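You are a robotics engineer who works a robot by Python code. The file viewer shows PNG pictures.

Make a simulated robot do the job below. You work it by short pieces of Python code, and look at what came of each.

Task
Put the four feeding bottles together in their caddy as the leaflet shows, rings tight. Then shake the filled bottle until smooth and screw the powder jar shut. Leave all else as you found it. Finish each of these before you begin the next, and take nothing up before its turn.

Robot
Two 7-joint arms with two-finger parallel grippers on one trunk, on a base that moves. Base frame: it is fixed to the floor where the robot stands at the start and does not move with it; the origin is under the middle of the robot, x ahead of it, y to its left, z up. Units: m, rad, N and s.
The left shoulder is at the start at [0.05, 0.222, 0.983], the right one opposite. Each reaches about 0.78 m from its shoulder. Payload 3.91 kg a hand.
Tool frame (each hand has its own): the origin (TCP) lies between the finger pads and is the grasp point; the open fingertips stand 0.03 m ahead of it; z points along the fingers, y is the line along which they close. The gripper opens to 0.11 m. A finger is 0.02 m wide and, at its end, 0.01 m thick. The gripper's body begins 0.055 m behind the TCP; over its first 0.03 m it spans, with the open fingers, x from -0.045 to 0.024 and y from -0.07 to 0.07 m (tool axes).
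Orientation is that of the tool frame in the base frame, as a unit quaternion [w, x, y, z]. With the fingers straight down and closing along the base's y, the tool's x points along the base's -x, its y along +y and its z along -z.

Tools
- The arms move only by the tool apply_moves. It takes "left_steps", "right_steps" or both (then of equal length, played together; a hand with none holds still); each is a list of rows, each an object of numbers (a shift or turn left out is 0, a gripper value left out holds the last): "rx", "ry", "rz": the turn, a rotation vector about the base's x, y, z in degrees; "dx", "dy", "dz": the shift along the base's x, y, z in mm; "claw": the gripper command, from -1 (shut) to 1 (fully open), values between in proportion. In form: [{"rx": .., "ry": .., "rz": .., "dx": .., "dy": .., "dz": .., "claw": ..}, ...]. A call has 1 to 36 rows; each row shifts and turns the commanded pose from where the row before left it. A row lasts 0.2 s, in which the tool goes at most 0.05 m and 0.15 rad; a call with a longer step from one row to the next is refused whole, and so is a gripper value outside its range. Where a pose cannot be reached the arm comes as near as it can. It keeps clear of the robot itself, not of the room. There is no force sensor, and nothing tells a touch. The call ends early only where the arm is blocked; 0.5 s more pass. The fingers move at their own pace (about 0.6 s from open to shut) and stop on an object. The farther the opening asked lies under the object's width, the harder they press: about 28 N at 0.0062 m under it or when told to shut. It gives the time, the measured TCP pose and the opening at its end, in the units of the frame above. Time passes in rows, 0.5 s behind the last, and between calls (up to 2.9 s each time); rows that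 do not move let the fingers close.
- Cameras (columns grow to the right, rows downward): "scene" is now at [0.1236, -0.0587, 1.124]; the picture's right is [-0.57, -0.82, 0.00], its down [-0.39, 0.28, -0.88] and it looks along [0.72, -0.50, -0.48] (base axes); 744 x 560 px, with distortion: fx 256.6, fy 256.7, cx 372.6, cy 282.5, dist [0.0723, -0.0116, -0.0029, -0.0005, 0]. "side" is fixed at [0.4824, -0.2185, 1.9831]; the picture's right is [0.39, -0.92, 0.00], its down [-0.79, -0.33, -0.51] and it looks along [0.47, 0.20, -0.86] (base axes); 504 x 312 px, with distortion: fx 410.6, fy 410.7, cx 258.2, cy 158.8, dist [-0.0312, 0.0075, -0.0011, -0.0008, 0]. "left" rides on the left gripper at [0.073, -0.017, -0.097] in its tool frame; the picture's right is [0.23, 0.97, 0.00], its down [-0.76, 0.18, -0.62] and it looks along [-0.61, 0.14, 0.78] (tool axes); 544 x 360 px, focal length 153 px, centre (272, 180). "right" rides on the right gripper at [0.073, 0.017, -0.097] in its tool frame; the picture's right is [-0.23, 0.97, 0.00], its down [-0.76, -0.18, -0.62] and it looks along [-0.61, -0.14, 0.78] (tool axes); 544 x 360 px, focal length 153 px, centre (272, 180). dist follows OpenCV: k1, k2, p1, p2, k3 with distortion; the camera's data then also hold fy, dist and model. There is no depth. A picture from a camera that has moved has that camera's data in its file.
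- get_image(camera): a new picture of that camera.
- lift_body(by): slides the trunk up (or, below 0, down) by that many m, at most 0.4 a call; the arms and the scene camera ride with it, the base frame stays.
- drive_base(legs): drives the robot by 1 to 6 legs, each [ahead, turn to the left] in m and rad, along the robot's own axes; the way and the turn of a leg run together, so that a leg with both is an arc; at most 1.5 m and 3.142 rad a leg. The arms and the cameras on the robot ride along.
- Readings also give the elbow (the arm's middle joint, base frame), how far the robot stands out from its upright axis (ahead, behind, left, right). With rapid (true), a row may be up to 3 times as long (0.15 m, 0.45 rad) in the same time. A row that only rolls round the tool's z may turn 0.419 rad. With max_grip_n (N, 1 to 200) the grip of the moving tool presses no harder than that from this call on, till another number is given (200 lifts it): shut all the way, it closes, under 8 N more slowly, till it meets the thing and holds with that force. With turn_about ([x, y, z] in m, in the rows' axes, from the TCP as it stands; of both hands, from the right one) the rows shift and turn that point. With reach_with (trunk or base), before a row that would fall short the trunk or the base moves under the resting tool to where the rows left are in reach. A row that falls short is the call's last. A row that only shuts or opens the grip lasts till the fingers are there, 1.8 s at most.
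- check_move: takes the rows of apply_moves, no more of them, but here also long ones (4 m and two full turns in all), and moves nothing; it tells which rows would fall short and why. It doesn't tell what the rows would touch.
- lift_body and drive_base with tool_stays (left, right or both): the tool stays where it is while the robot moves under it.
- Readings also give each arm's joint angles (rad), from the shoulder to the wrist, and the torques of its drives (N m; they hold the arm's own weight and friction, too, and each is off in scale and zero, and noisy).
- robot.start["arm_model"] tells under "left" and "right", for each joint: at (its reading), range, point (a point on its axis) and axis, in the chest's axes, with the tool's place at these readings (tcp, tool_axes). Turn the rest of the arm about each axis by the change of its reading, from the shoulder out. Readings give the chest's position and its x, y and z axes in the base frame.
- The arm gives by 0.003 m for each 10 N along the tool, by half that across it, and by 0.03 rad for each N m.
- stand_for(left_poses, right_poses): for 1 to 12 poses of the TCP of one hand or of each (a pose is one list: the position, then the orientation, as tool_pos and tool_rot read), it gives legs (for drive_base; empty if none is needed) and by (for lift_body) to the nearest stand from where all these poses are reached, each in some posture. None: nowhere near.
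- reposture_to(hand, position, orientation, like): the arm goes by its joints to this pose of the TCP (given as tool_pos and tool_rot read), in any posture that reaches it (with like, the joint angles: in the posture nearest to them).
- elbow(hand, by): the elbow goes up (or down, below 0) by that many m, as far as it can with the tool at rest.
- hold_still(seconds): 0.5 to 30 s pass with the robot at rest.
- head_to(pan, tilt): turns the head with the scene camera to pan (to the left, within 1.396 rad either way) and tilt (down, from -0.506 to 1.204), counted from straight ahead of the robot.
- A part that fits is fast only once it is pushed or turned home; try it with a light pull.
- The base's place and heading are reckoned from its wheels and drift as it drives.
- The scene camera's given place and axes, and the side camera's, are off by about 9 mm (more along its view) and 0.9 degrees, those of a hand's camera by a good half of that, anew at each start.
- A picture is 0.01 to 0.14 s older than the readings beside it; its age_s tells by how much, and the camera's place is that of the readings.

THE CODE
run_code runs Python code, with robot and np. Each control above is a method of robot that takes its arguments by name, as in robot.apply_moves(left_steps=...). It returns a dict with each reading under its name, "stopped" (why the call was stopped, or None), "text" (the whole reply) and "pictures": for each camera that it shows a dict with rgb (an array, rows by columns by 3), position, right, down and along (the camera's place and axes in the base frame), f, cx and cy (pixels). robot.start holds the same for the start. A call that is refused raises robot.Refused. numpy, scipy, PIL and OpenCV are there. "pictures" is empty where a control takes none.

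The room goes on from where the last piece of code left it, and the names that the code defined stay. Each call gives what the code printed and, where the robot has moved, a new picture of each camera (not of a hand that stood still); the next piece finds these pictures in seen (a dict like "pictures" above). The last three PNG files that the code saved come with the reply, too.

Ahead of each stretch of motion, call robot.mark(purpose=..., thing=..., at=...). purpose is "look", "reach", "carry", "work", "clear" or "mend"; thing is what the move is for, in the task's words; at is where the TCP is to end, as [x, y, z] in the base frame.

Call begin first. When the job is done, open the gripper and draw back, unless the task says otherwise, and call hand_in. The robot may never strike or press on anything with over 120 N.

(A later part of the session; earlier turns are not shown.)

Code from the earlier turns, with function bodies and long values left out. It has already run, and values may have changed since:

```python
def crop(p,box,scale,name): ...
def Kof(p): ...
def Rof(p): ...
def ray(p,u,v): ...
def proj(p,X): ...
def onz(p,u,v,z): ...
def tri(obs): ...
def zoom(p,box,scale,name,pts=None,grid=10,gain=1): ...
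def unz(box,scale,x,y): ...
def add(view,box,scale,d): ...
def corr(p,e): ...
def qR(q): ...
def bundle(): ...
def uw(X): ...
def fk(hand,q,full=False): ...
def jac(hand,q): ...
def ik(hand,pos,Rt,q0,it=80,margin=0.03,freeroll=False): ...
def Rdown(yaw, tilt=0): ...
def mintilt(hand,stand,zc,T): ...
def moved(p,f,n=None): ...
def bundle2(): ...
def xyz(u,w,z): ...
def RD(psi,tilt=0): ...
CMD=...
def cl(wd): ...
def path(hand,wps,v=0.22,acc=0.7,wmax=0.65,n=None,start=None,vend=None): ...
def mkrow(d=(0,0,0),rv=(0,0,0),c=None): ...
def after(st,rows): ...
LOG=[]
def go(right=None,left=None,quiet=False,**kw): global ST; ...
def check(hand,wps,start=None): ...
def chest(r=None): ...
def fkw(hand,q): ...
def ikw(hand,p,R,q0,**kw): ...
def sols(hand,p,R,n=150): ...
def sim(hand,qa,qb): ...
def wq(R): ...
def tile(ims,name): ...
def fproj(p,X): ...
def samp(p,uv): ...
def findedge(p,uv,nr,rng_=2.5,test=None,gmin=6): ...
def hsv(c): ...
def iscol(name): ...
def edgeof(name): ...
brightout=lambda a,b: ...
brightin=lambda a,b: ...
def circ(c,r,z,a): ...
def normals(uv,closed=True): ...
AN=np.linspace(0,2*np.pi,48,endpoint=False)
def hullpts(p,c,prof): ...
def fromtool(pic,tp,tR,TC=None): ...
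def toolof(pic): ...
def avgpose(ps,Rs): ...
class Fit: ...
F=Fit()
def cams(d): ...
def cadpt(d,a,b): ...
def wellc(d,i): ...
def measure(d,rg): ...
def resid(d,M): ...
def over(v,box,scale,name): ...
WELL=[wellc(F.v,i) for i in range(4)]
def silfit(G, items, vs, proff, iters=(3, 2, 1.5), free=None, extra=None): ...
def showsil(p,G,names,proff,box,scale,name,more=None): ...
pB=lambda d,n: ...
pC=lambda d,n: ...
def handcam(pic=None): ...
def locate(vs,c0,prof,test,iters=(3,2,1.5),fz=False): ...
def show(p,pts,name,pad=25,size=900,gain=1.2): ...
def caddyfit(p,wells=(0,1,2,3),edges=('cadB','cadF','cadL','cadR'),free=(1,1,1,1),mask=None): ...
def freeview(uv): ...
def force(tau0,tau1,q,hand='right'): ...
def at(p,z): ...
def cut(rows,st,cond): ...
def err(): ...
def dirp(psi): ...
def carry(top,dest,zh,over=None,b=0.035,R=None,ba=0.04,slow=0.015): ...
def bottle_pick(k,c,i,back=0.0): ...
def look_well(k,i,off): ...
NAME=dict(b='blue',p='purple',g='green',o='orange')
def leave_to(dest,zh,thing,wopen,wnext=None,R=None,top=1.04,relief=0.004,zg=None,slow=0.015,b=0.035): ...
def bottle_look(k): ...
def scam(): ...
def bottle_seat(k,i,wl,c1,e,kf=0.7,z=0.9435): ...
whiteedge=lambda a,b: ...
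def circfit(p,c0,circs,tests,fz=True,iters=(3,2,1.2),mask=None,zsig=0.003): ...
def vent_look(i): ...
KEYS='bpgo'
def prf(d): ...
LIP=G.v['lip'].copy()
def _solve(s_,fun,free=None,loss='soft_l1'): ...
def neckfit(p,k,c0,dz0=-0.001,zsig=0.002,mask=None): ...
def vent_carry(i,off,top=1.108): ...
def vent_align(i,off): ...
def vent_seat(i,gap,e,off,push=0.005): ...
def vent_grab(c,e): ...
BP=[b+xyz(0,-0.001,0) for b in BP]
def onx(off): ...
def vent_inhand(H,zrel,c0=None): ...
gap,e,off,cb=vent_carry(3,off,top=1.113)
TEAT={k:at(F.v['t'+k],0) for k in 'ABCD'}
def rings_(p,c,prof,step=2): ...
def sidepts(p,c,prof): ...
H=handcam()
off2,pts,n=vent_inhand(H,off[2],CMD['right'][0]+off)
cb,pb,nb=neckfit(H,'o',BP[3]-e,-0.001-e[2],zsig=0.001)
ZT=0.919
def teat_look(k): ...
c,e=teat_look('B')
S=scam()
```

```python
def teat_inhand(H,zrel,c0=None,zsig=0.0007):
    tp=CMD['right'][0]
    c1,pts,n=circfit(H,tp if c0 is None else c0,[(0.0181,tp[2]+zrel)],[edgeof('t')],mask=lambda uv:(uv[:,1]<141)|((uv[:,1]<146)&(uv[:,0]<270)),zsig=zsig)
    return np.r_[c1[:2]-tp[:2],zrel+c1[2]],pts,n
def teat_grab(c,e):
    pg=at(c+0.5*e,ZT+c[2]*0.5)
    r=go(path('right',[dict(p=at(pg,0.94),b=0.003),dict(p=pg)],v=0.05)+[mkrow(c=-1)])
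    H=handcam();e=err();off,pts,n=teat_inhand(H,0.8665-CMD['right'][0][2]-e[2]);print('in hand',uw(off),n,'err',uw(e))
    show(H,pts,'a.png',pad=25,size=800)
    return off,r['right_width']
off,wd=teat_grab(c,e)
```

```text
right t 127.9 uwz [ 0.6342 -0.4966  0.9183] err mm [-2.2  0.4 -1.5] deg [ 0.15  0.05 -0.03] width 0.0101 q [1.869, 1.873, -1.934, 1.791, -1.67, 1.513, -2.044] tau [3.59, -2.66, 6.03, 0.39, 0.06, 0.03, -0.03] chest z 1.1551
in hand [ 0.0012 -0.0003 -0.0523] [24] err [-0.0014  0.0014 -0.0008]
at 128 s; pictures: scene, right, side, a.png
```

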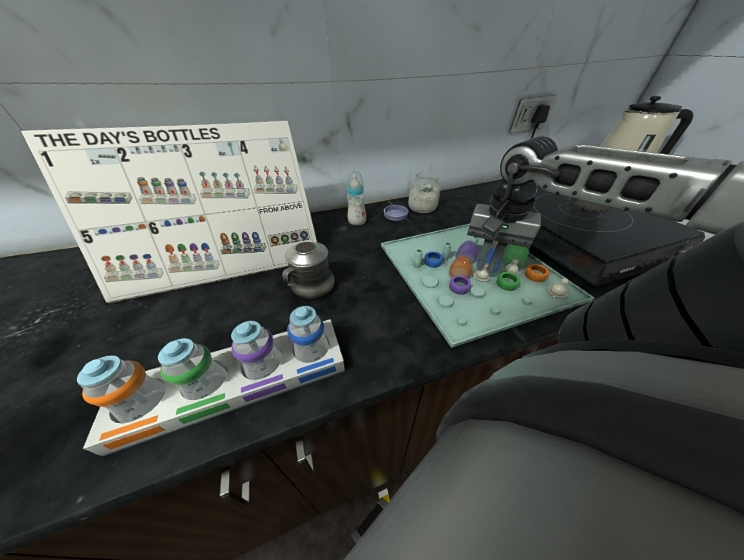

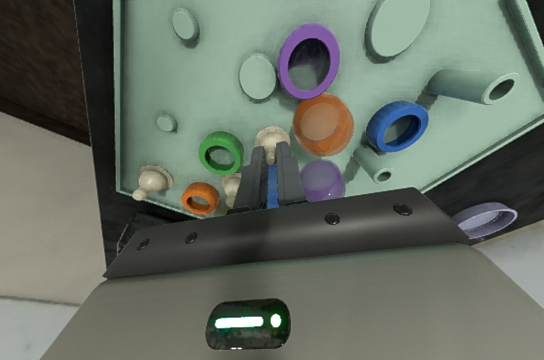

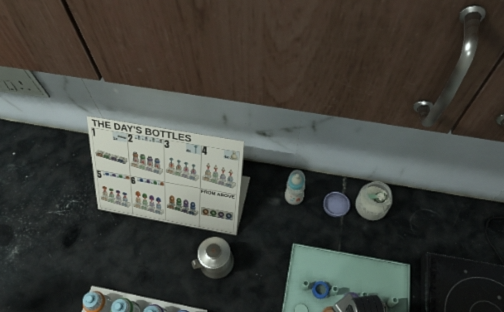

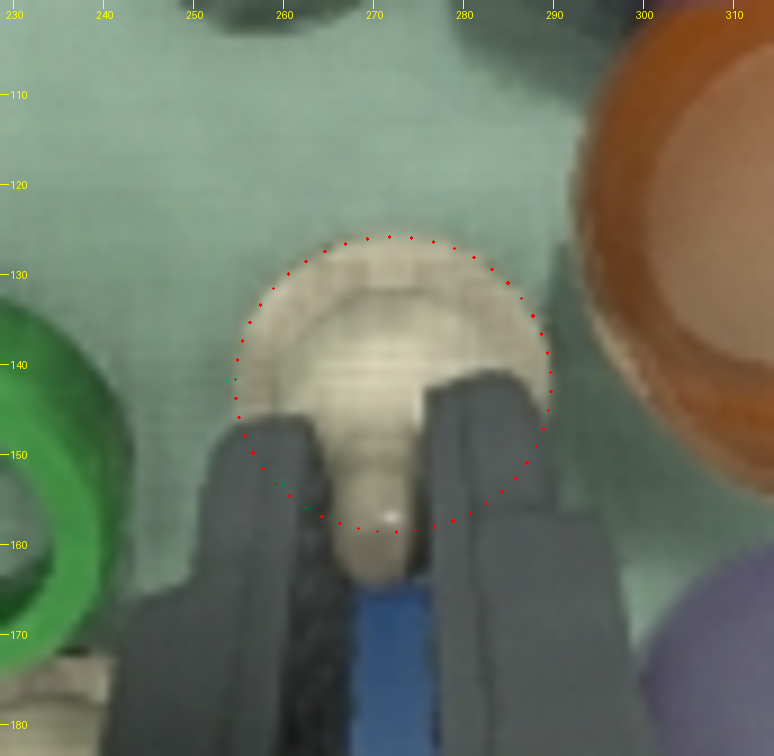

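```python
BP[0]=xyz(0.5666,-0.1008,0);BP[1]=xyz(0.565,-0.0272,0);BP[2]=xyz(0.5639,0.0522,0);BP[3]=xyz(0.5661,0.1272,0)
def lowcarry(dest,zh,zlift,top,R=None,slow=0.015):
    p0=CMD['right'][0]
    w=[dict(p=at(p0,zlift),b=0.03),dict(p=xyz(0.585,-0.23,top),b=0.08),dict(p=at(dest,top),b=0.02),dict(p=at(dest,zh+min(slow,(top-zh)/2)),b=0,v=0.12),dict(p=at(dest,zh),v=0.04)]
    if R is not None: w[1]['R']=R
    return go(path('right',w))
def teat_align(i,off,name='a.png'):
    H=handcam();e=err();k=KEYS[i]
    off2,pts,n=teat_inhand(H,off[2],CMD['right'][0]+off)
    cb,pb,nb=neckfit(H,k,BP[i]-e,-0.001-e[2],zsig=0.001)
    gap=at(cb-CMD['right'][0]-off2,0);hgt=CMD['right'][0][2]+off2[2]-(LIP[1]+cb[2])
    print('in hand',uw(off2),n,'bottle',uw(cb),[int(x) for x in nb],'err',uw(e),'GAP',uw(gap)[:2],'flange top over lip',round(hgt,4))
    S=scam();tp=CMD['right'][0]+e+off2
    tile([show(H,pts+pb,name,pad=12,size=650),show(S,[fproj(S,circ(tp,0.0181,tp[2],AN)),fproj(S,circ(BP[i],LIP[0],LIP[1]-0.001,AN))],name,pad=18,size=650)],name)
    return gap,e,off2,hgt
def teat_carry(i,off):
    robot.mark(purpose='carry',thing='teat for the '+NAME[KEYS[i]]+' bottle',at=at(BP[i],1.024).tolist())
    r=lowcarry(BP[i]-at(off,0),0.9855-off[2],0.99,1.068 if i==0 else 1.082)
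    return teat_align(i,off)
gap,e,off,hgt=teat_carry(0,off)
```

```text
right t 131.3 uwz [ 0.5647 -0.0991  1.0363] err mm [-0.7  1.3 -1.5] deg [ 0.15  0.05 -0.03] width 0.0101 q [1.913, 0.831, -1.696, 2.147, -1.309, 1.552, -0.681] tau [10.37, -0.08, 5.23, -1.17, 0.0, -0.06, -0.07] chest z 1.1568
in hand [ 0.0008  0.0001 -0.0519] [25] bottle [ 0.5668 -0.1008 -0.0004] [36, 24] err [-0.0006  0.0005 -0.0008] GAP [ 0.0006 -0.0004] flange top over lip 0.0188
at 131 s; pictures: scene, right, side, a.png
```

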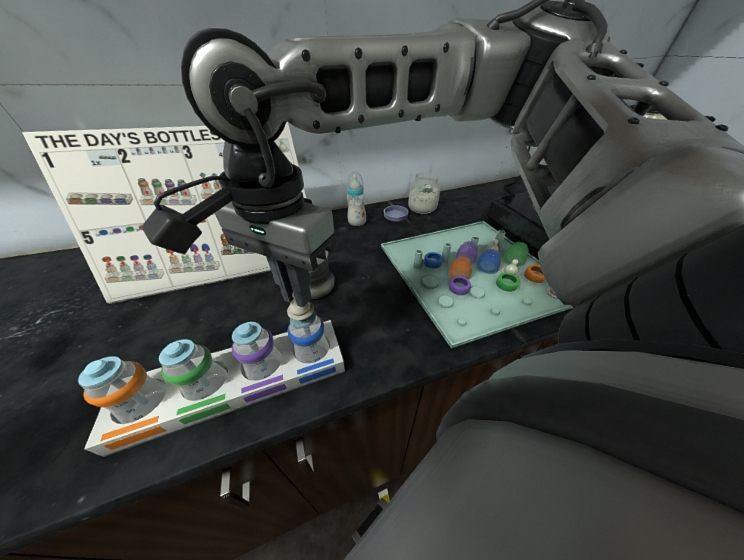

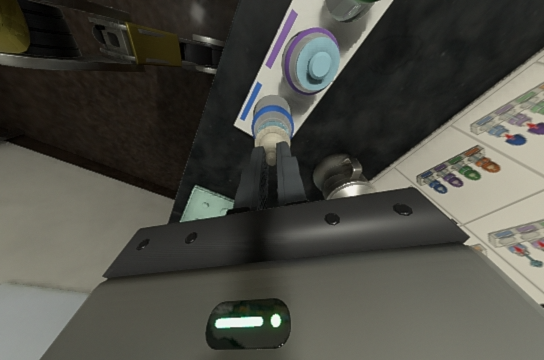

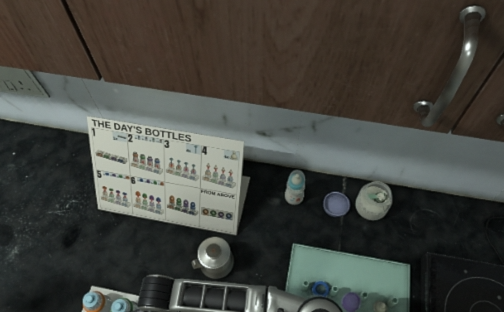

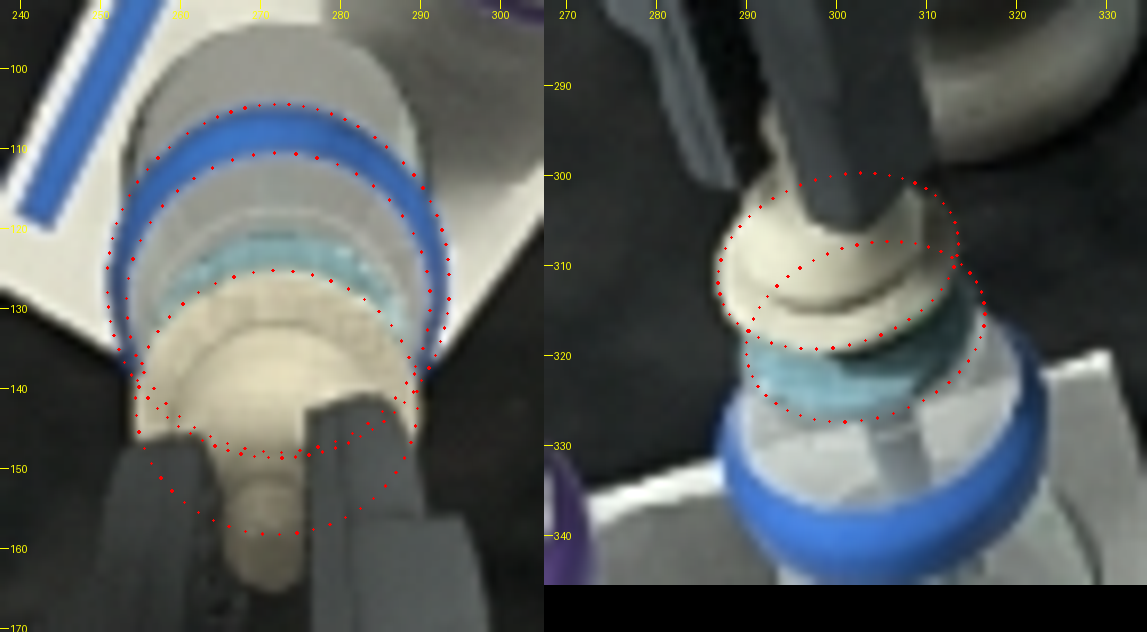

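```python
def teat_seat(i,gap,e,off,hgt,push=0.004):
    k=KEYS[i];p=CMD['right'][0]+gap+0.3*at(e,0);z0=CMD['right'][0][2];zs=z0-(hgt-0.0045)
    robot.mark(purpose='work',thing='teat for the '+NAME[k]+' bottle',at=at(p,zs).tolist())
    r=go(path('right',[dict(p=at(p,z0-0.002),b=0.001,v=0.02),dict(p=at(p,zs-push))],v=0.03))
    f=force(LOG[-2][8],LOG[-1][8],LOG[-1][7]);print('force',f)
    return teat_align(i,off,'b.png')+(f,)
gap,e,off,hgt,f=teat_seat(0,gap,e,off,hgt)
```

```text
right t 132.4 uwz [ 0.5651 -0.099   1.0228] err mm [-0.7  1.7  3.3] deg [ 0.21  0.15 -0.03] width 0.0096 q [1.88, 0.829, -1.714, 2.15, -1.351, 1.525, -0.679] tau [7.42, -0.94, 2.54, -1.17, -0.3, 0.11, -0.09] chest z 1.1572
force [ 2.2412  3.6672 -9.8871]
in hand [ 0.0006 -0.0002 -0.0517] [25] bottle [ 0.5661 -0.1023 -0.0046] [40, 25] err [0.0001 0.002  0.0031] GAP [-0.0004 -0.0014] flange top over lip 0.0049
at 132 s; pictures: scene, right, side, b.png
```

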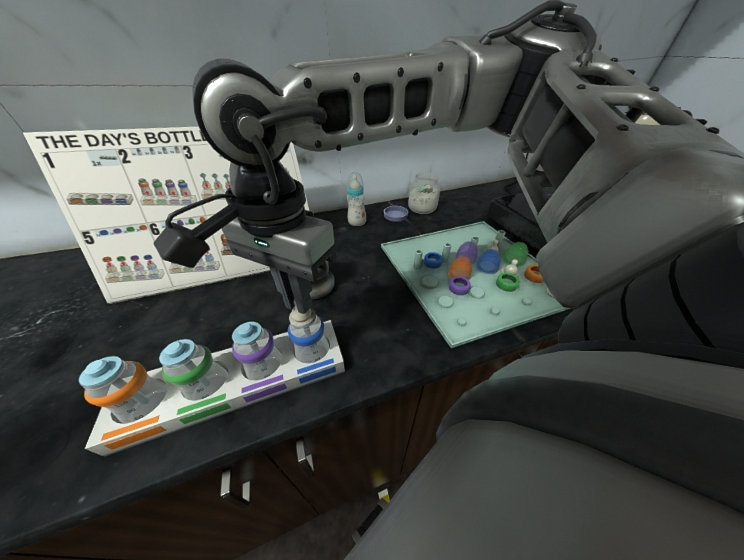

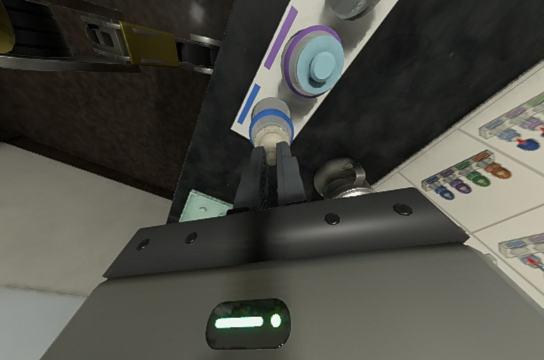

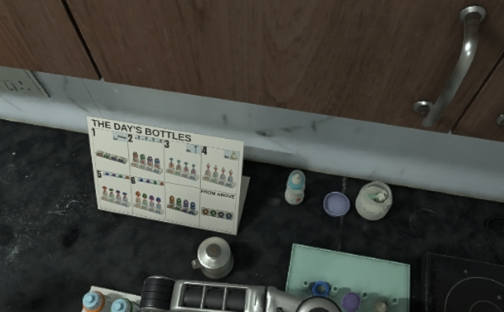

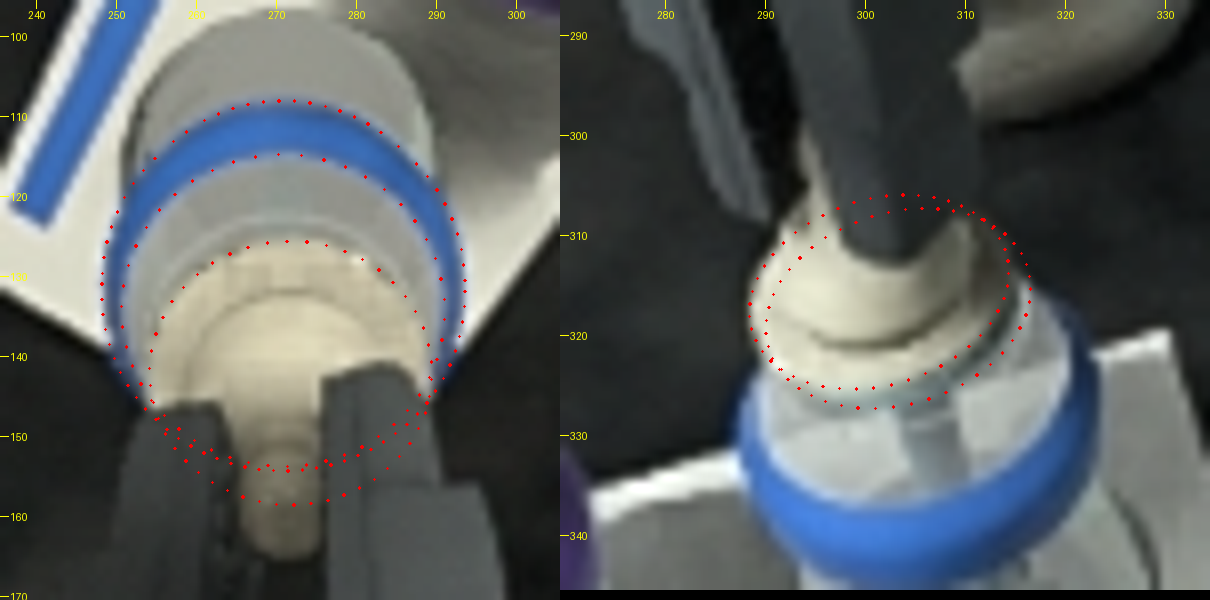

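```python
r=go([mkrow(at(gap*1.0,0.0042))])
gap,e,off,hgt=teat_align(0,off,'b.png')
```

```text
right t 133.1 uwz [ 0.5664 -0.1023  1.0219] err mm [ 0.9 -0.2 -1.8] deg [ 0.15  0.05 -0.03] width 0.0096 q [1.881, 0.838, -1.712, 2.157, -1.351, 1.527, -0.679] tau [10.53, -0.7, 5.01, -0.99, 0.0, 0.16, 0.01] chest z 1.1562
in hand [ 0.0004 -0.0004 -0.0514] [25] bottle [ 0.5657 -0.1031  0.0001] [42, 28] err [ 0.001   0.0002 -0.001 ] GAP [-0.0002 -0.0006] flange top over lip 0.0048
at 133 s; pictures: scene, side, b.png
```

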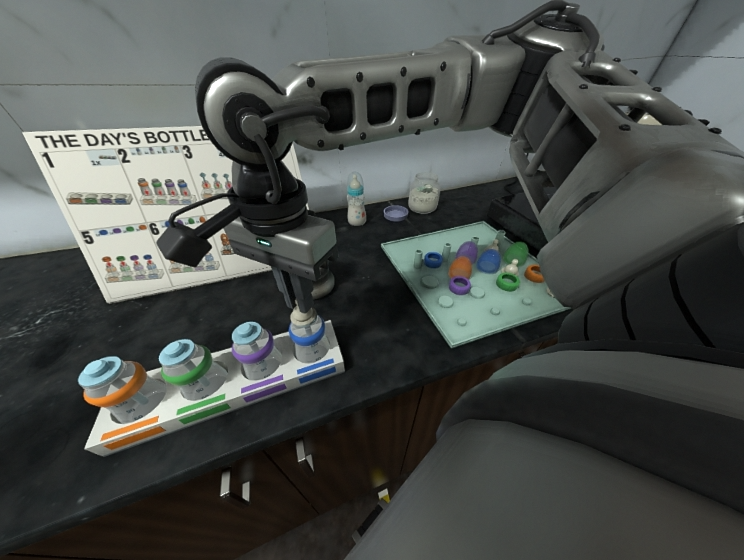

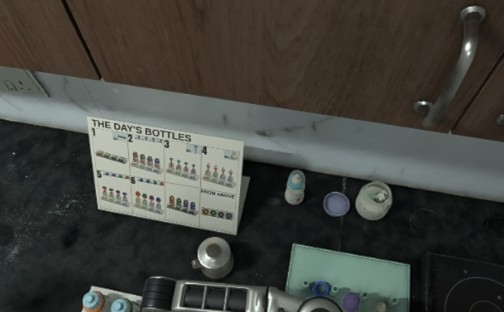

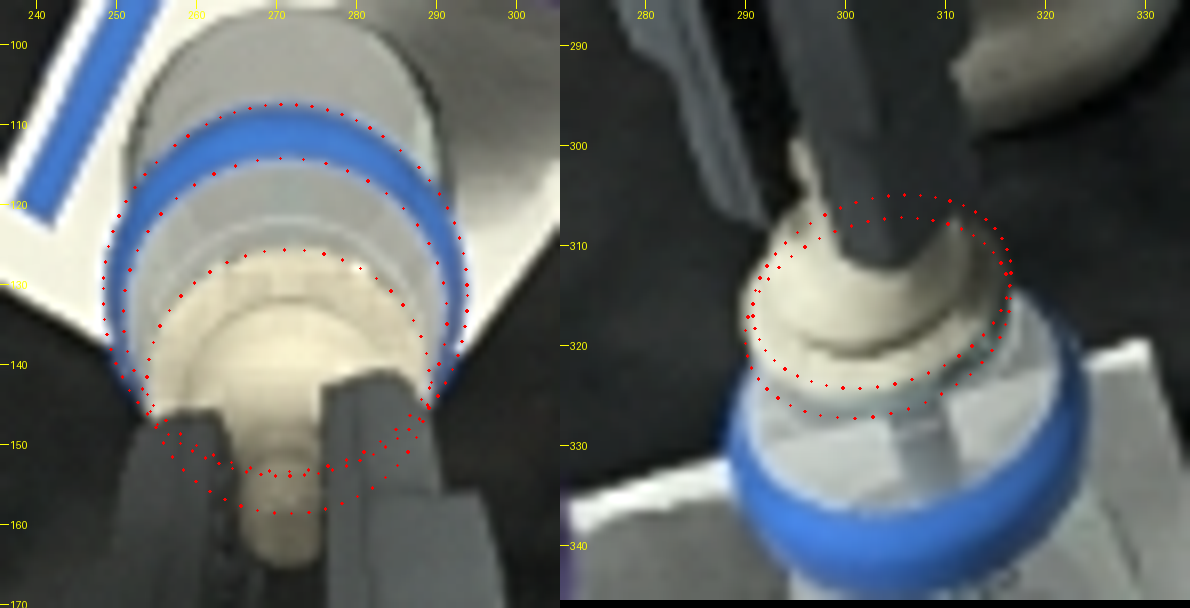

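```python
TEAT={k:v+xyz(0.0012,0,0) for k,v in TEAT.items()}
def leave_low(dest,zh,thing,wopen,wnext=None,R=None,top=1.065,relief=0.0,zg=None,slow=0.012,b=0.015):
    rows=[mkrow((0,0,relief),c=cl(wopen)),mkrow()]
    st=after(CMD['right'],rows)
    w=[dict(p=at(st[0],top),b=b),dict(p=xyz(0.585,-0.22,top),b=0.08),dict(p=at(dest,zh+slow+0.03),b=0.025),dict(p=at(dest,zh+slow),b=0),dict(p=at(dest,zh),v=0.05)]
    if R is not None: w[2]['R']=R
    if wnext is not None: w[2]['c']=cl(wnext)
    robot.mark(purpose='reach',thing=thing,at=at(dest,zg or zh).tolist())
    return go(rows+path('right',w,start=st))
r=leave_low(TEAT['C'],0.948,'teat',0.023,zg=ZT)
c,e=teat_look('C')
def survey(name='b.png',top=None):
    S=scam();d,qs,pts=caddyfit(S,wells=());out=[]
    for i,k in enumerate(KEYS):
        cb,pb,nb=neckfit(S,k,BP[i],d['cad'][3]-0.893-0.001,zsig=0.0005);out.append(at(cb-wellc(d,i),0));pts+=pb[1:]
    print('caddy',uw(at(d['cad'][:2]-F.v['cad'][:2],0))[:2],round(np.degrees(d['cad'][2]-F.v['cad'][2]),2),'bottles off well centre',[np.round(uw(o)[:2]*1e3,1).tolist() for o in out])
    zoom(S,(35,275,350,430),5,name);return S,d,out
S,d,out=survey()
```

```text
right t 137.1 uwz [ 0.6249 -0.5653  0.9461] err mm [-1.5  0.9 -1.9] deg [-0.05  0.15 -0.03] width 0.0227 q [1.845, 1.932, -1.791, 1.627, -1.667, 1.614, -2.278] tau [2.02, -2.56, 6.23, 0.63, 0.04, -0.03, 0.0] chest z 1.1548
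teat [ 0.6277 -0.5668  0.0009] err [-0.0008  0.0006 -0.0008] world [ 0.6269 -0.5662  0.    ] map [ 0.6264 -0.5662  0.    ] [46]
caddy [0.     0.0004] 0.06 bottles off well centre [[0.8, -1.3], [-0.7, -1.7], [-1.1, 1.8], [0.6, -0.4]]
at 137 s; pictures: scene, right, side, a.png, b.png
```

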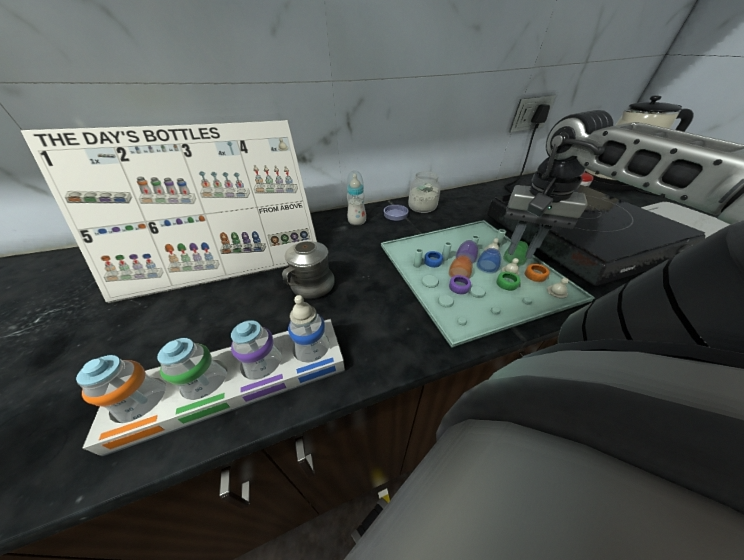

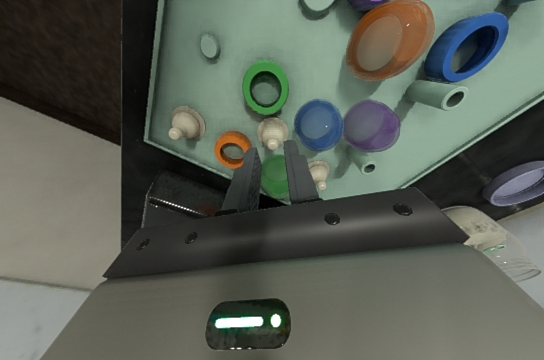

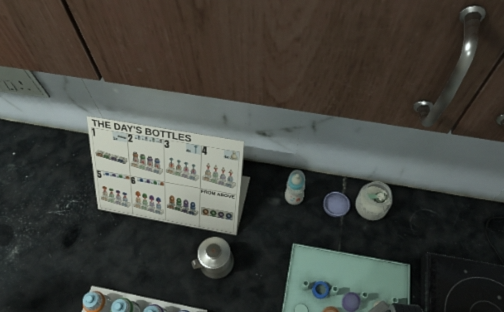

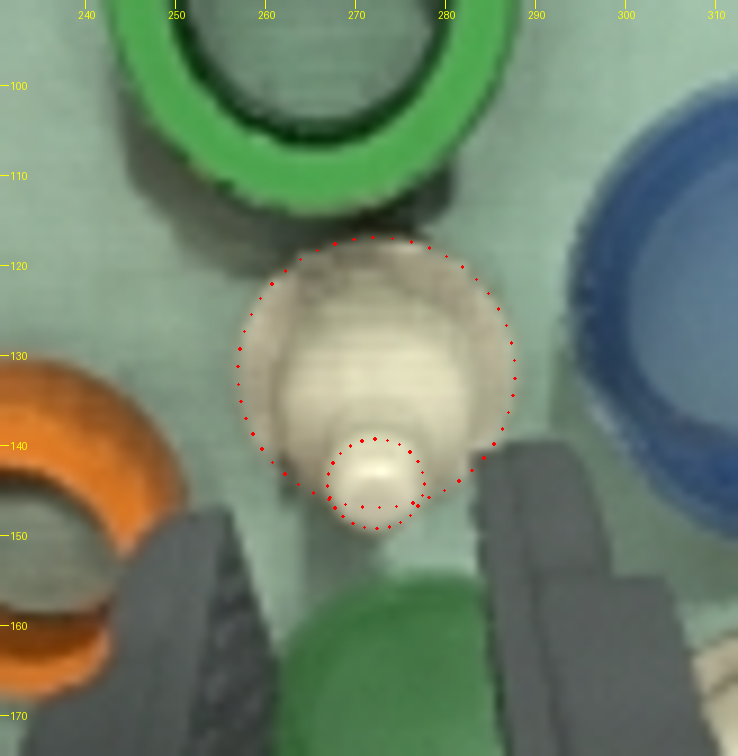

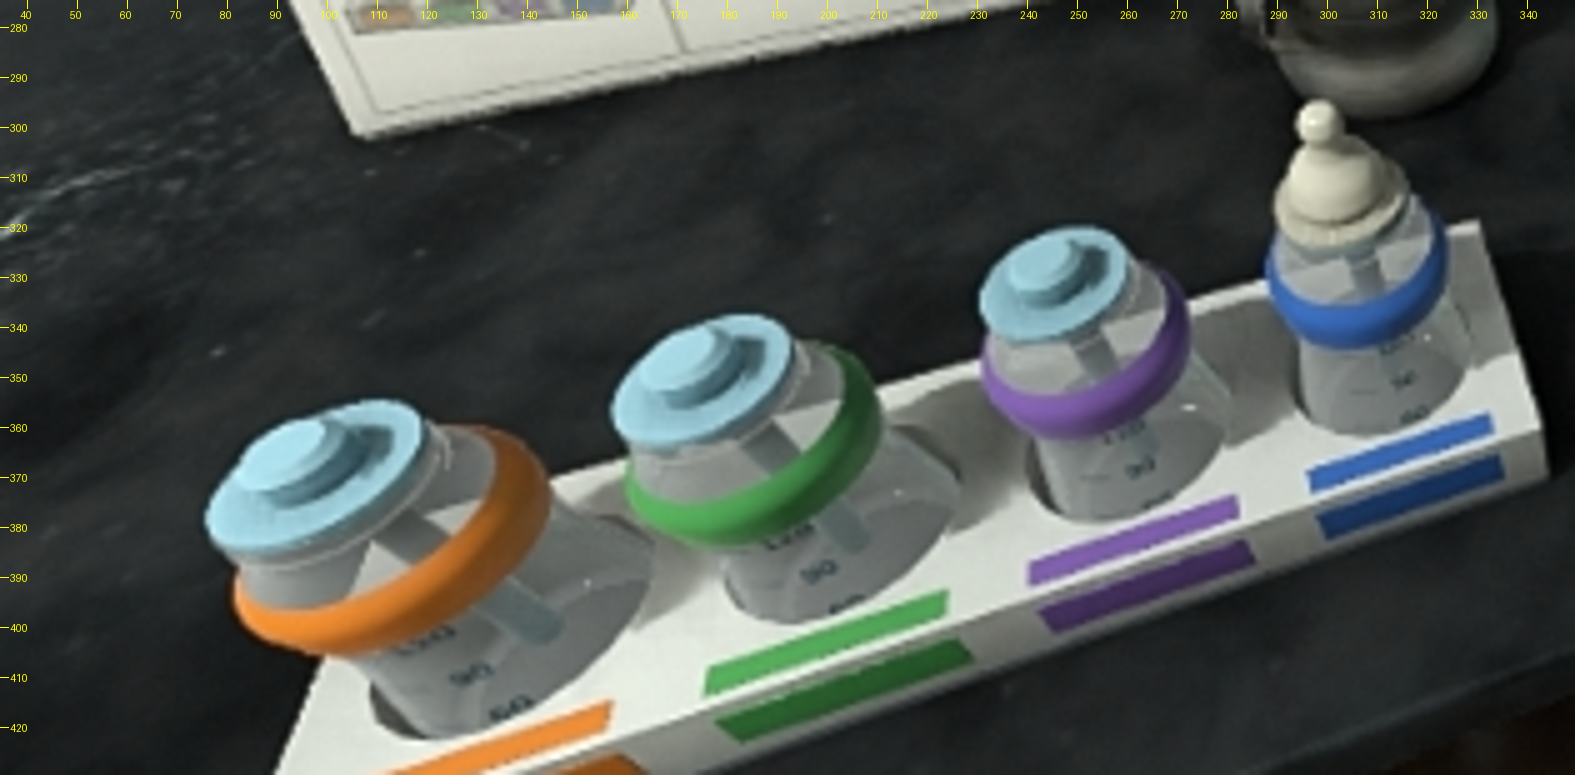

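```python
BP[0]=xyz(0.5666,-0.1024,0)
off,wd=teat_grab(c,e)
assert 0.007<wd<0.013 and np.linalg.norm(off[:2])<0.004
gap,e,off,hgt=teat_carry(1,off)
```

```text
right t 138.7 uwz [ 0.627  -0.5639  0.9164] err mm [-0.3  2.6 -3. ] deg [-0.15  0.21 -0.03] width 0.0096 q [1.817, 1.927, -1.855, 1.618, -1.66, 1.525, -2.274] tau [1.86, -2.41, 6.5, 0.54, 0.08, 0.13, -0.08] chest z 1.1492
in hand [ 0.0011 -0.0008 -0.0511] [23] err [-0.0005  0.0019 -0.002 ]
right t 143.0 uwz [ 0.5623 -0.0266  1.0344] err mm [-1.6 -0.1 -2.2] deg [-0.2   0.11 -0.03] width 0.0096 q [1.826, 0.565, -1.604, 1.953, -1.33, 1.588, -0.593] tau [11.71, 0.42, 5.49, -1.1, -0.02, -0.08, -0.01] chest z 1.1491
in hand [ 0.0009 -0.0007 -0.0512] [23] bottle [ 0.566  -0.0275  0.0002] [37, 23] err [-0.0015 -0.0002 -0.002 ] GAP [ 0.0012 -0.0004] flange top over lip 0.0177
at 143 s; pictures: scene, right, side, a.png
```

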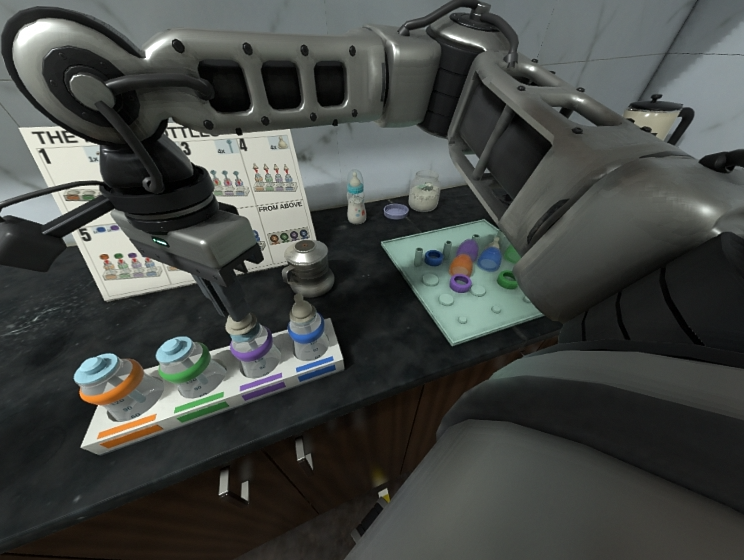

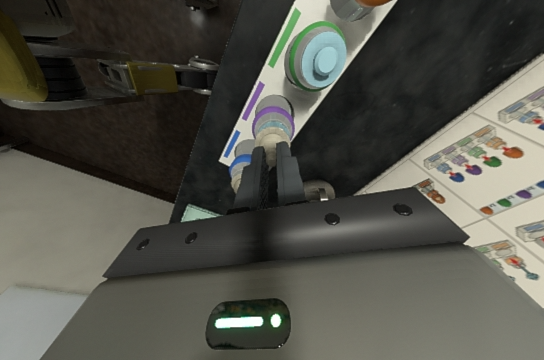

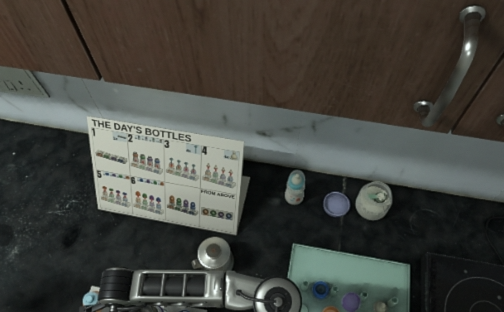

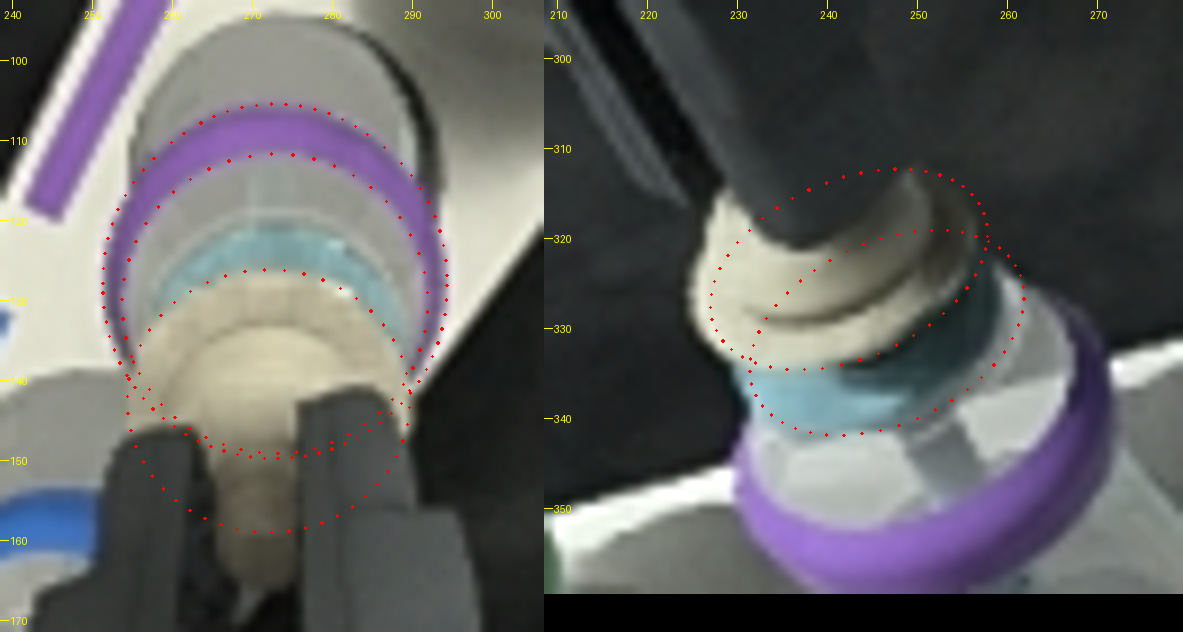

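```python
def teat_place(i,gap,e,off,hgt,push=0.004):
    k=KEYS[i];p=CMD['right'][0]+gap+0.3*at(e,0);z0=CMD['right'][0][2]
    robot.mark(purpose='work',thing='teat for the '+NAME[k]+' bottle',at=at(p,z0-hgt+0.0047).tolist())
    r=go(path('right',[dict(p=at(p,z0-0.002),b=0.001,v=0.02),dict(p=at(p,z0-(hgt-0.0075)))],v=0.03))
    gap,e,off,hgt=teat_align(i,off,'b.png')
    assert np.linalg.norm(gap)<0.003
    p=CMD['right'][0]+0.85*gap;z0=CMD['right'][0][2]
    r=go([mkrow(at(0.85*gap,-0.0005)),mkrow((0,0,-(hgt-0.0047)+0.0005)),mkrow((0,0,-push))])
    f=force(LOG[-2][8],LOG[-1][8],LOG[-1][7]);print('force',f)
    return teat_align(i,off,'b.png')+(f,)
gap,e,off,hgt,f=teat_place(1,gap,e,off,hgt)
```

```text
right t 143.7 uwz [ 0.5647 -0.0276  1.0233] err mm [ 0.1 -0.7 -3.1] deg [-0.1   0.05  0.08] width 0.0096 q [1.819, 0.569, -1.634, 1.96, -1.349, 1.56, -0.599] tau [12.23, 0.67, 5.88, -1.43, 0.03, 0.08, -0.09] chest z 1.1489
in hand [ 0.001  -0.0005 -0.0512] [23] bottle [ 0.5654 -0.0274  0.0011] [39, 24] err [ 0.0002 -0.0002 -0.0028] GAP [-0.0003 -0.    ] flange top over lip 0.0066
right t 144.5 uwz [ 0.5639 -0.027   1.0203] err mm [-0.5 -0.1 -0.1] deg [-0.1   0.05  0.08] width 0.0096 q [1.813, 0.571, -1.635, 1.963, -1.354, 1.555, -0.597] tau [10.2, 0.62, 4.36, -0.66, -0.04, -0.05, -0.05] chest z 1.149
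force [-1.3611 -1.6131 -6.5405]
in hand [ 0.0011 -0.0008 -0.0512] [23] bottle [ 0.5652 -0.0272 -0.0025] [39, 23] err [-0.0007 -0.0003  0.0006] GAP [-0.0002  0.0005] flange top over lip 0.0043
at 145 s; pictures: scene, right, side, b.png
```

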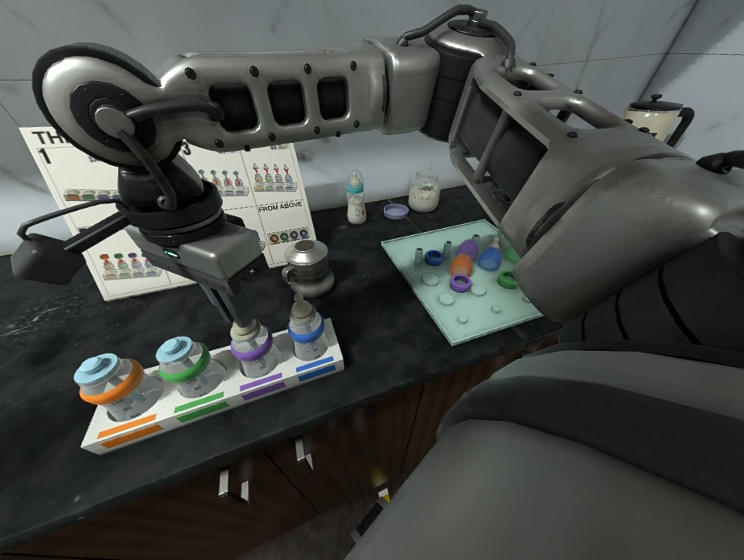

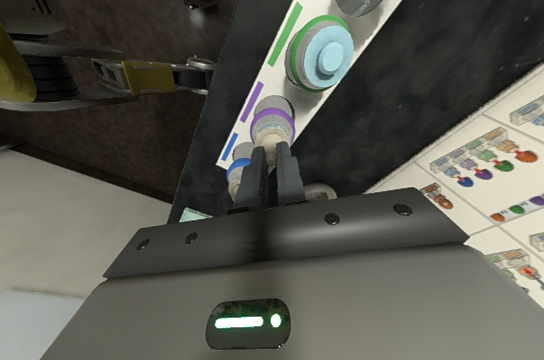

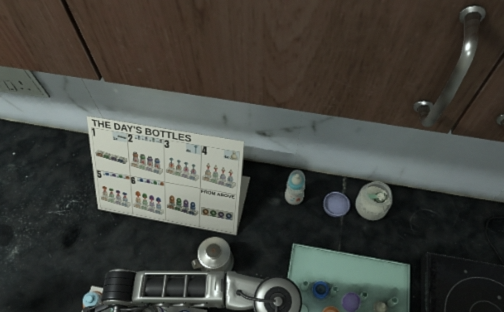

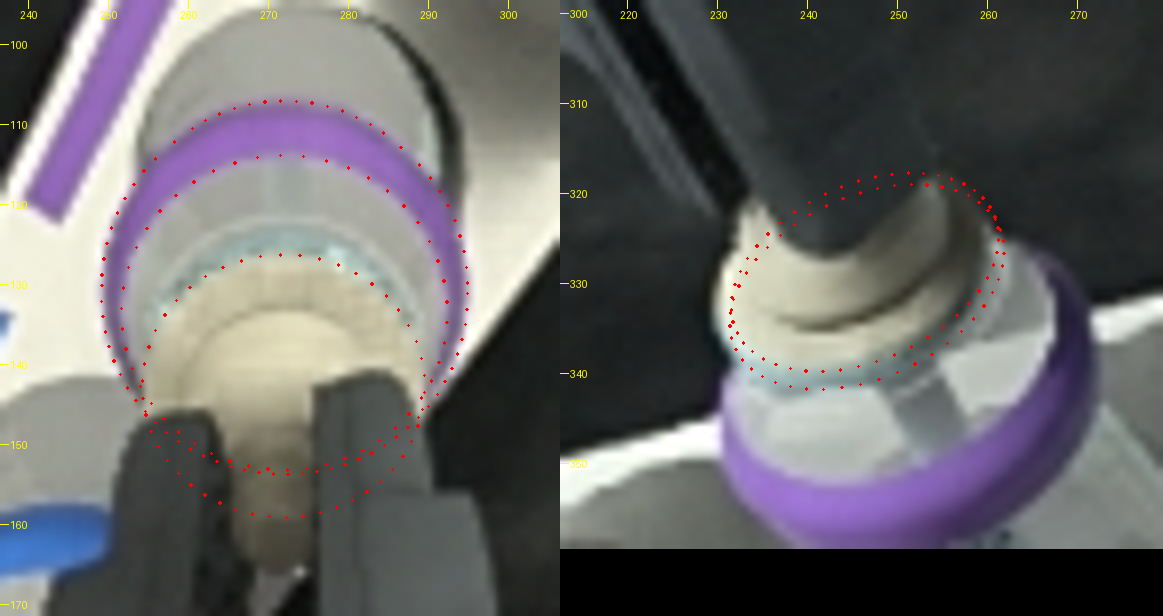

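```python
r=leave_low(TEAT['A'],0.948,'teat',0.023,zg=ZT,relief=0.001,top=1.062)
c,e=teat_look('A')
S,d,out=survey('c.png')
assert np.linalg.norm((c+e-TEAT['A'])[:2])<0.003 and not r['stopped']
off,wd=teat_grab(c,e)
assert 0.007<wd<0.013 and np.linalg.norm(off[:2])<0.004
gap,e,off,hgt=teat_carry(2,off)
```

```text
right t 149.2 uwz [ 0.7072 -0.58    0.9466] err mm [-0.   1.  -1.4] deg [-0.1   0.05  0.08] width 0.0226 q [1.567, 1.637, -1.599, 1.227, -1.56, 1.541, -2.391] tau [4.9, 1.08, 5.36, -0.4, 0.12, -0.02, -0.07] chest z 1.1479
teat [ 0.7083 -0.582   0.    ] err [-0.0004  0.0008  0.0001] world [ 0.7079 -0.5812  0.0001] map [ 0.7072 -0.581   0.    ] [43]
caddy [0.0001 0.0004] -0.01 bottles off well centre [[0.9, -1.3], [-0.6, -1.8], [-0.9, 2.0], [0.4, -0.5]]
right t 150.9 uwz [ 0.7079 -0.5801  0.917 ] err mm [-0.3  1.5 -2. ] deg [-0.1   0.05  0.08] width 0.0096 q [1.51, 1.62, -1.682, 1.204, -1.508, 1.414, -2.402] tau [5.19, 1.76, 5.22, -0.48, 0.0, 0.1, -0.01] chest z 1.1539
in hand [ 0.0003  0.0002 -0.0506] [25] err [-0.      0.0011 -0.0018]
right t 155.6 uwz [0.5615 0.0554 1.0343] err mm [-2.1  3.4 -1.8] deg [-0.1   0.05  0.08] width 0.0096 q [1.712, 0.295, -1.499, 1.688, -1.421, 1.667, -0.576] tau [13.11, 0.6, 6.08, -0.71, 0.01, 0.0, -0.04] chest z 1.1533
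in hand [-0.0001  0.0007 -0.0505] [25] bottle [ 0.566   0.0502 -0.0009] [35, 22] err [-0.0019  0.0026 -0.0006] GAP [ 0.0025 -0.0025] flange top over lip 0.019
at 156 s; pictures: scene, right, side, c.png, a.png
```

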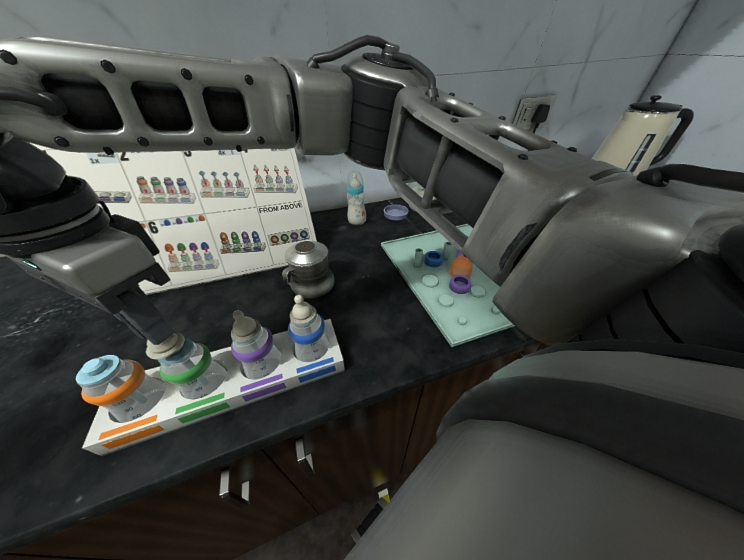

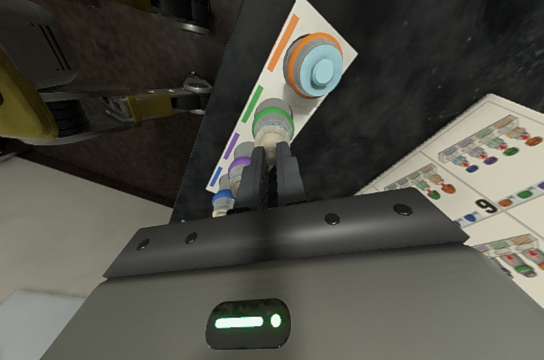

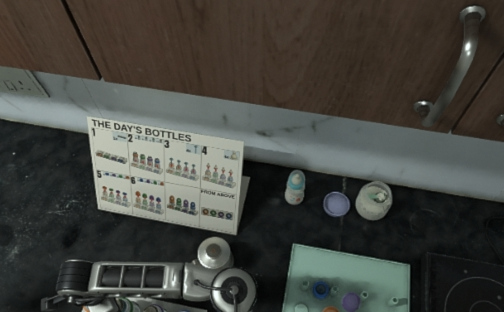

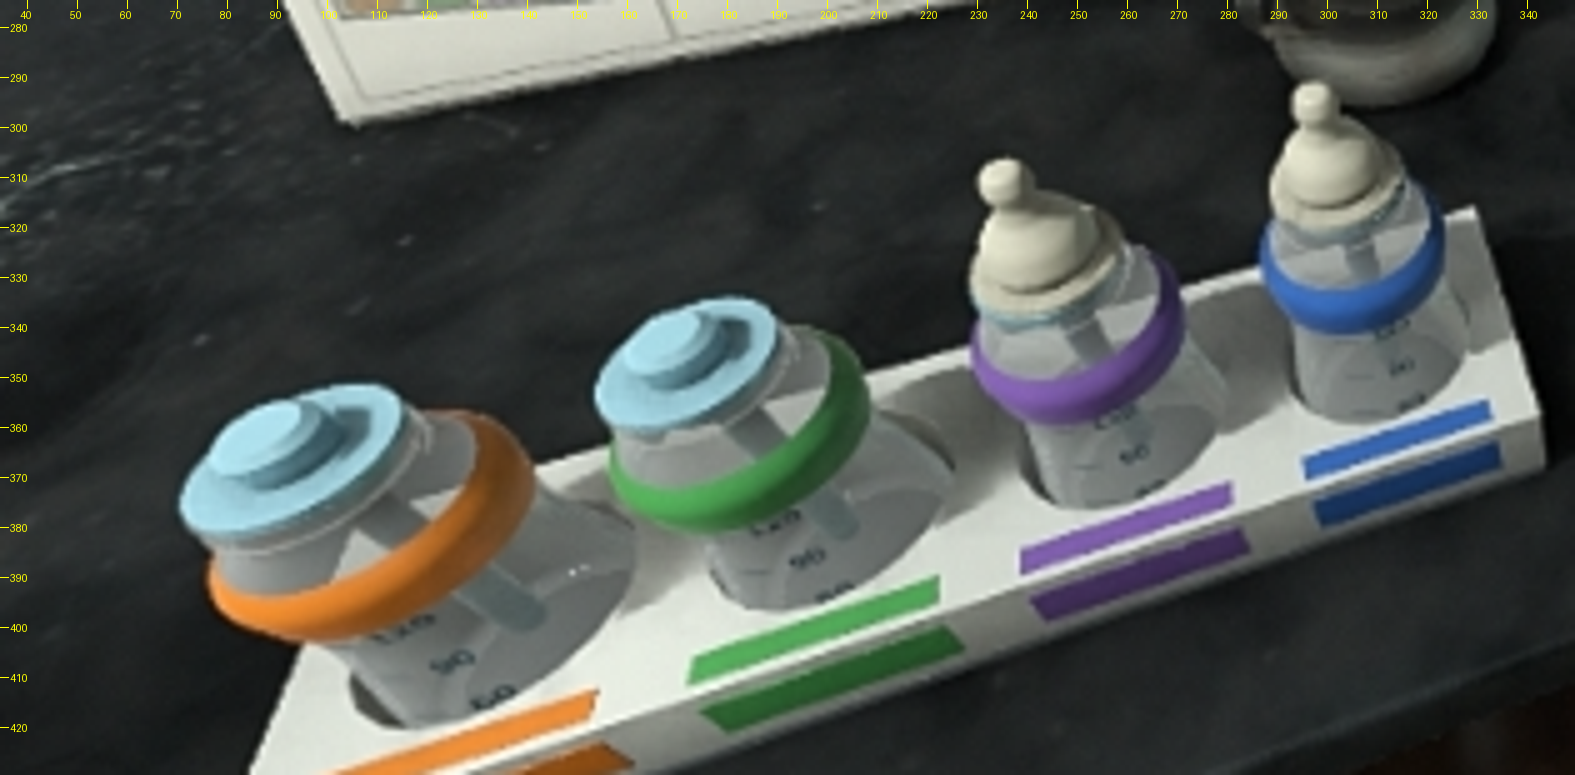

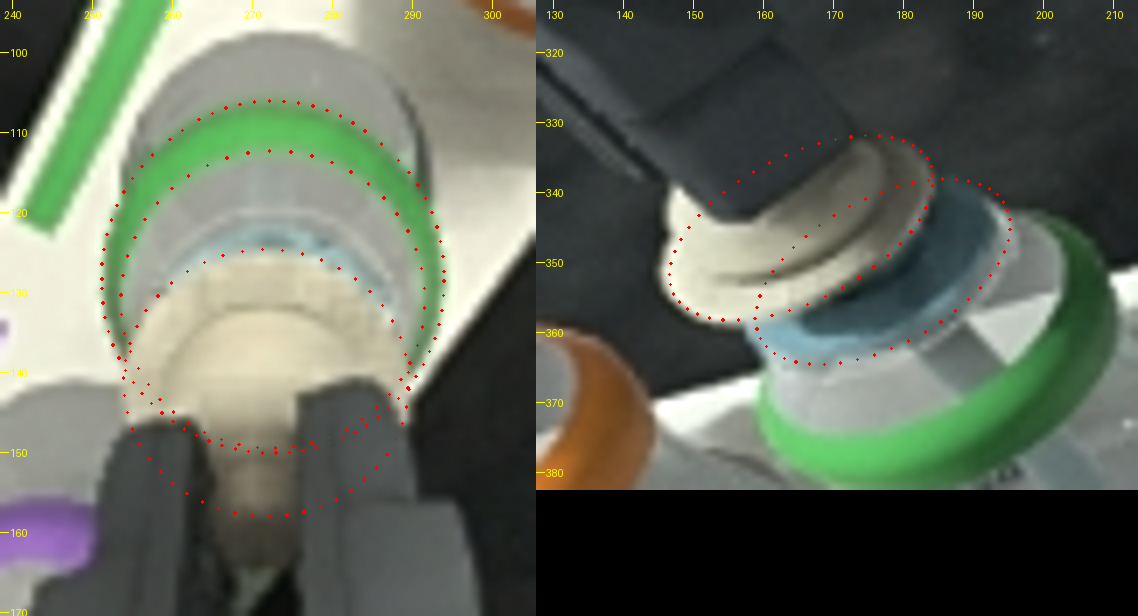

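```python
gap,e,off,hgt,f=teat_place(2,gap,e,off,hgt)
assert np.linalg.norm(gap)<0.0012 and hgt<0.006
print(check('right',[dict(p=at(CMD['right'][0],1.062)),dict(p=xyz(0.585,-0.22,1.062)),dict(p=at(TEAT['D'],0.99)),dict(p=at(TEAT['D'],0.915)),dict(p=at(TEAT['D'],0.99)),dict(p=xyz(0.585,-0.23,1.082)),dict(p=at(WELL[3],1.082)),dict(p=at(WELL[3],1.02))]))
r=leave_low(TEAT['D'],0.945,'teat',0.023,zg=ZT,relief=0.001,top=1.062)
c,e=teat_look('D')
S,d,out=survey('c.png')
```

```text
right t 156.6 uwz [0.5643 0.052  1.023 ] err mm [-1.3  1.7 -1.6] deg [-0.1   0.05  0.08] width 0.0096 q [1.689, 0.305, -1.515, 1.7, -1.443, 1.648, -0.579] tau [12.92, 1.27, 5.88, -0.38, -0.03, -0.1, 0.0] chest z 1.1533
in hand [-0.0001  0.0003 -0.0504] [25] bottle [ 0.5658  0.0507 -0.    ] [37, 23] err [-0.0017  0.0014 -0.0013] GAP [0.0003 0.    ] flange top over lip 0.0068
right t 157.5 uwz [0.5642 0.0501 1.0216] err mm [-1.7 -0.3  3.1] deg [-0.1   0.05  0.08] width 0.0096 q [1.686, 0.311, -1.517, 1.702, -1.449, 1.644, -0.583] tau [10.2, 0.62, 3.15, -0.03, -0.03, 0.03, 0.06] chest z 1.1535
force [-0.5965  1.2155 -7.9343]
in hand [-0.0003  0.0004 -0.0503] [24] bottle [ 0.5652  0.0514 -0.0044] [39, 24] err [-0.0012  0.0005  0.0033] GAP [-0.0004  0.0006] flange top over lip 0.0052
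every row is in reach
right t 162.5 uwz [ 0.5389 -0.6057  0.9436] err mm [-1.3  0.9 -1.4] deg [-0.05  0.15  0.08] width 0.0237 q [1.597, 2.203, -1.627, 1.752, -1.592, 1.541, -2.431] tau [-1.52, -0.12, 6.41, 0.12, -0.02, 0.01, 0.03] chest z 1.1477
teat [ 0.5421 -0.6069  0.0015] err [-0.0012 -0.0001 -0.0016] world [ 0.5409 -0.607  -0.0002] map [ 0.5402 -0.6065  0.    ] [43]
caddy [0.0002 0.0004] 0.02 bottles off well centre [[0.9, -1.4], [-0.4, -1.8], [0.7, 2.5], [0.4, -0.6]]
at 163 s; pictures: scene, right, side, b.png, a.png, c.png
```

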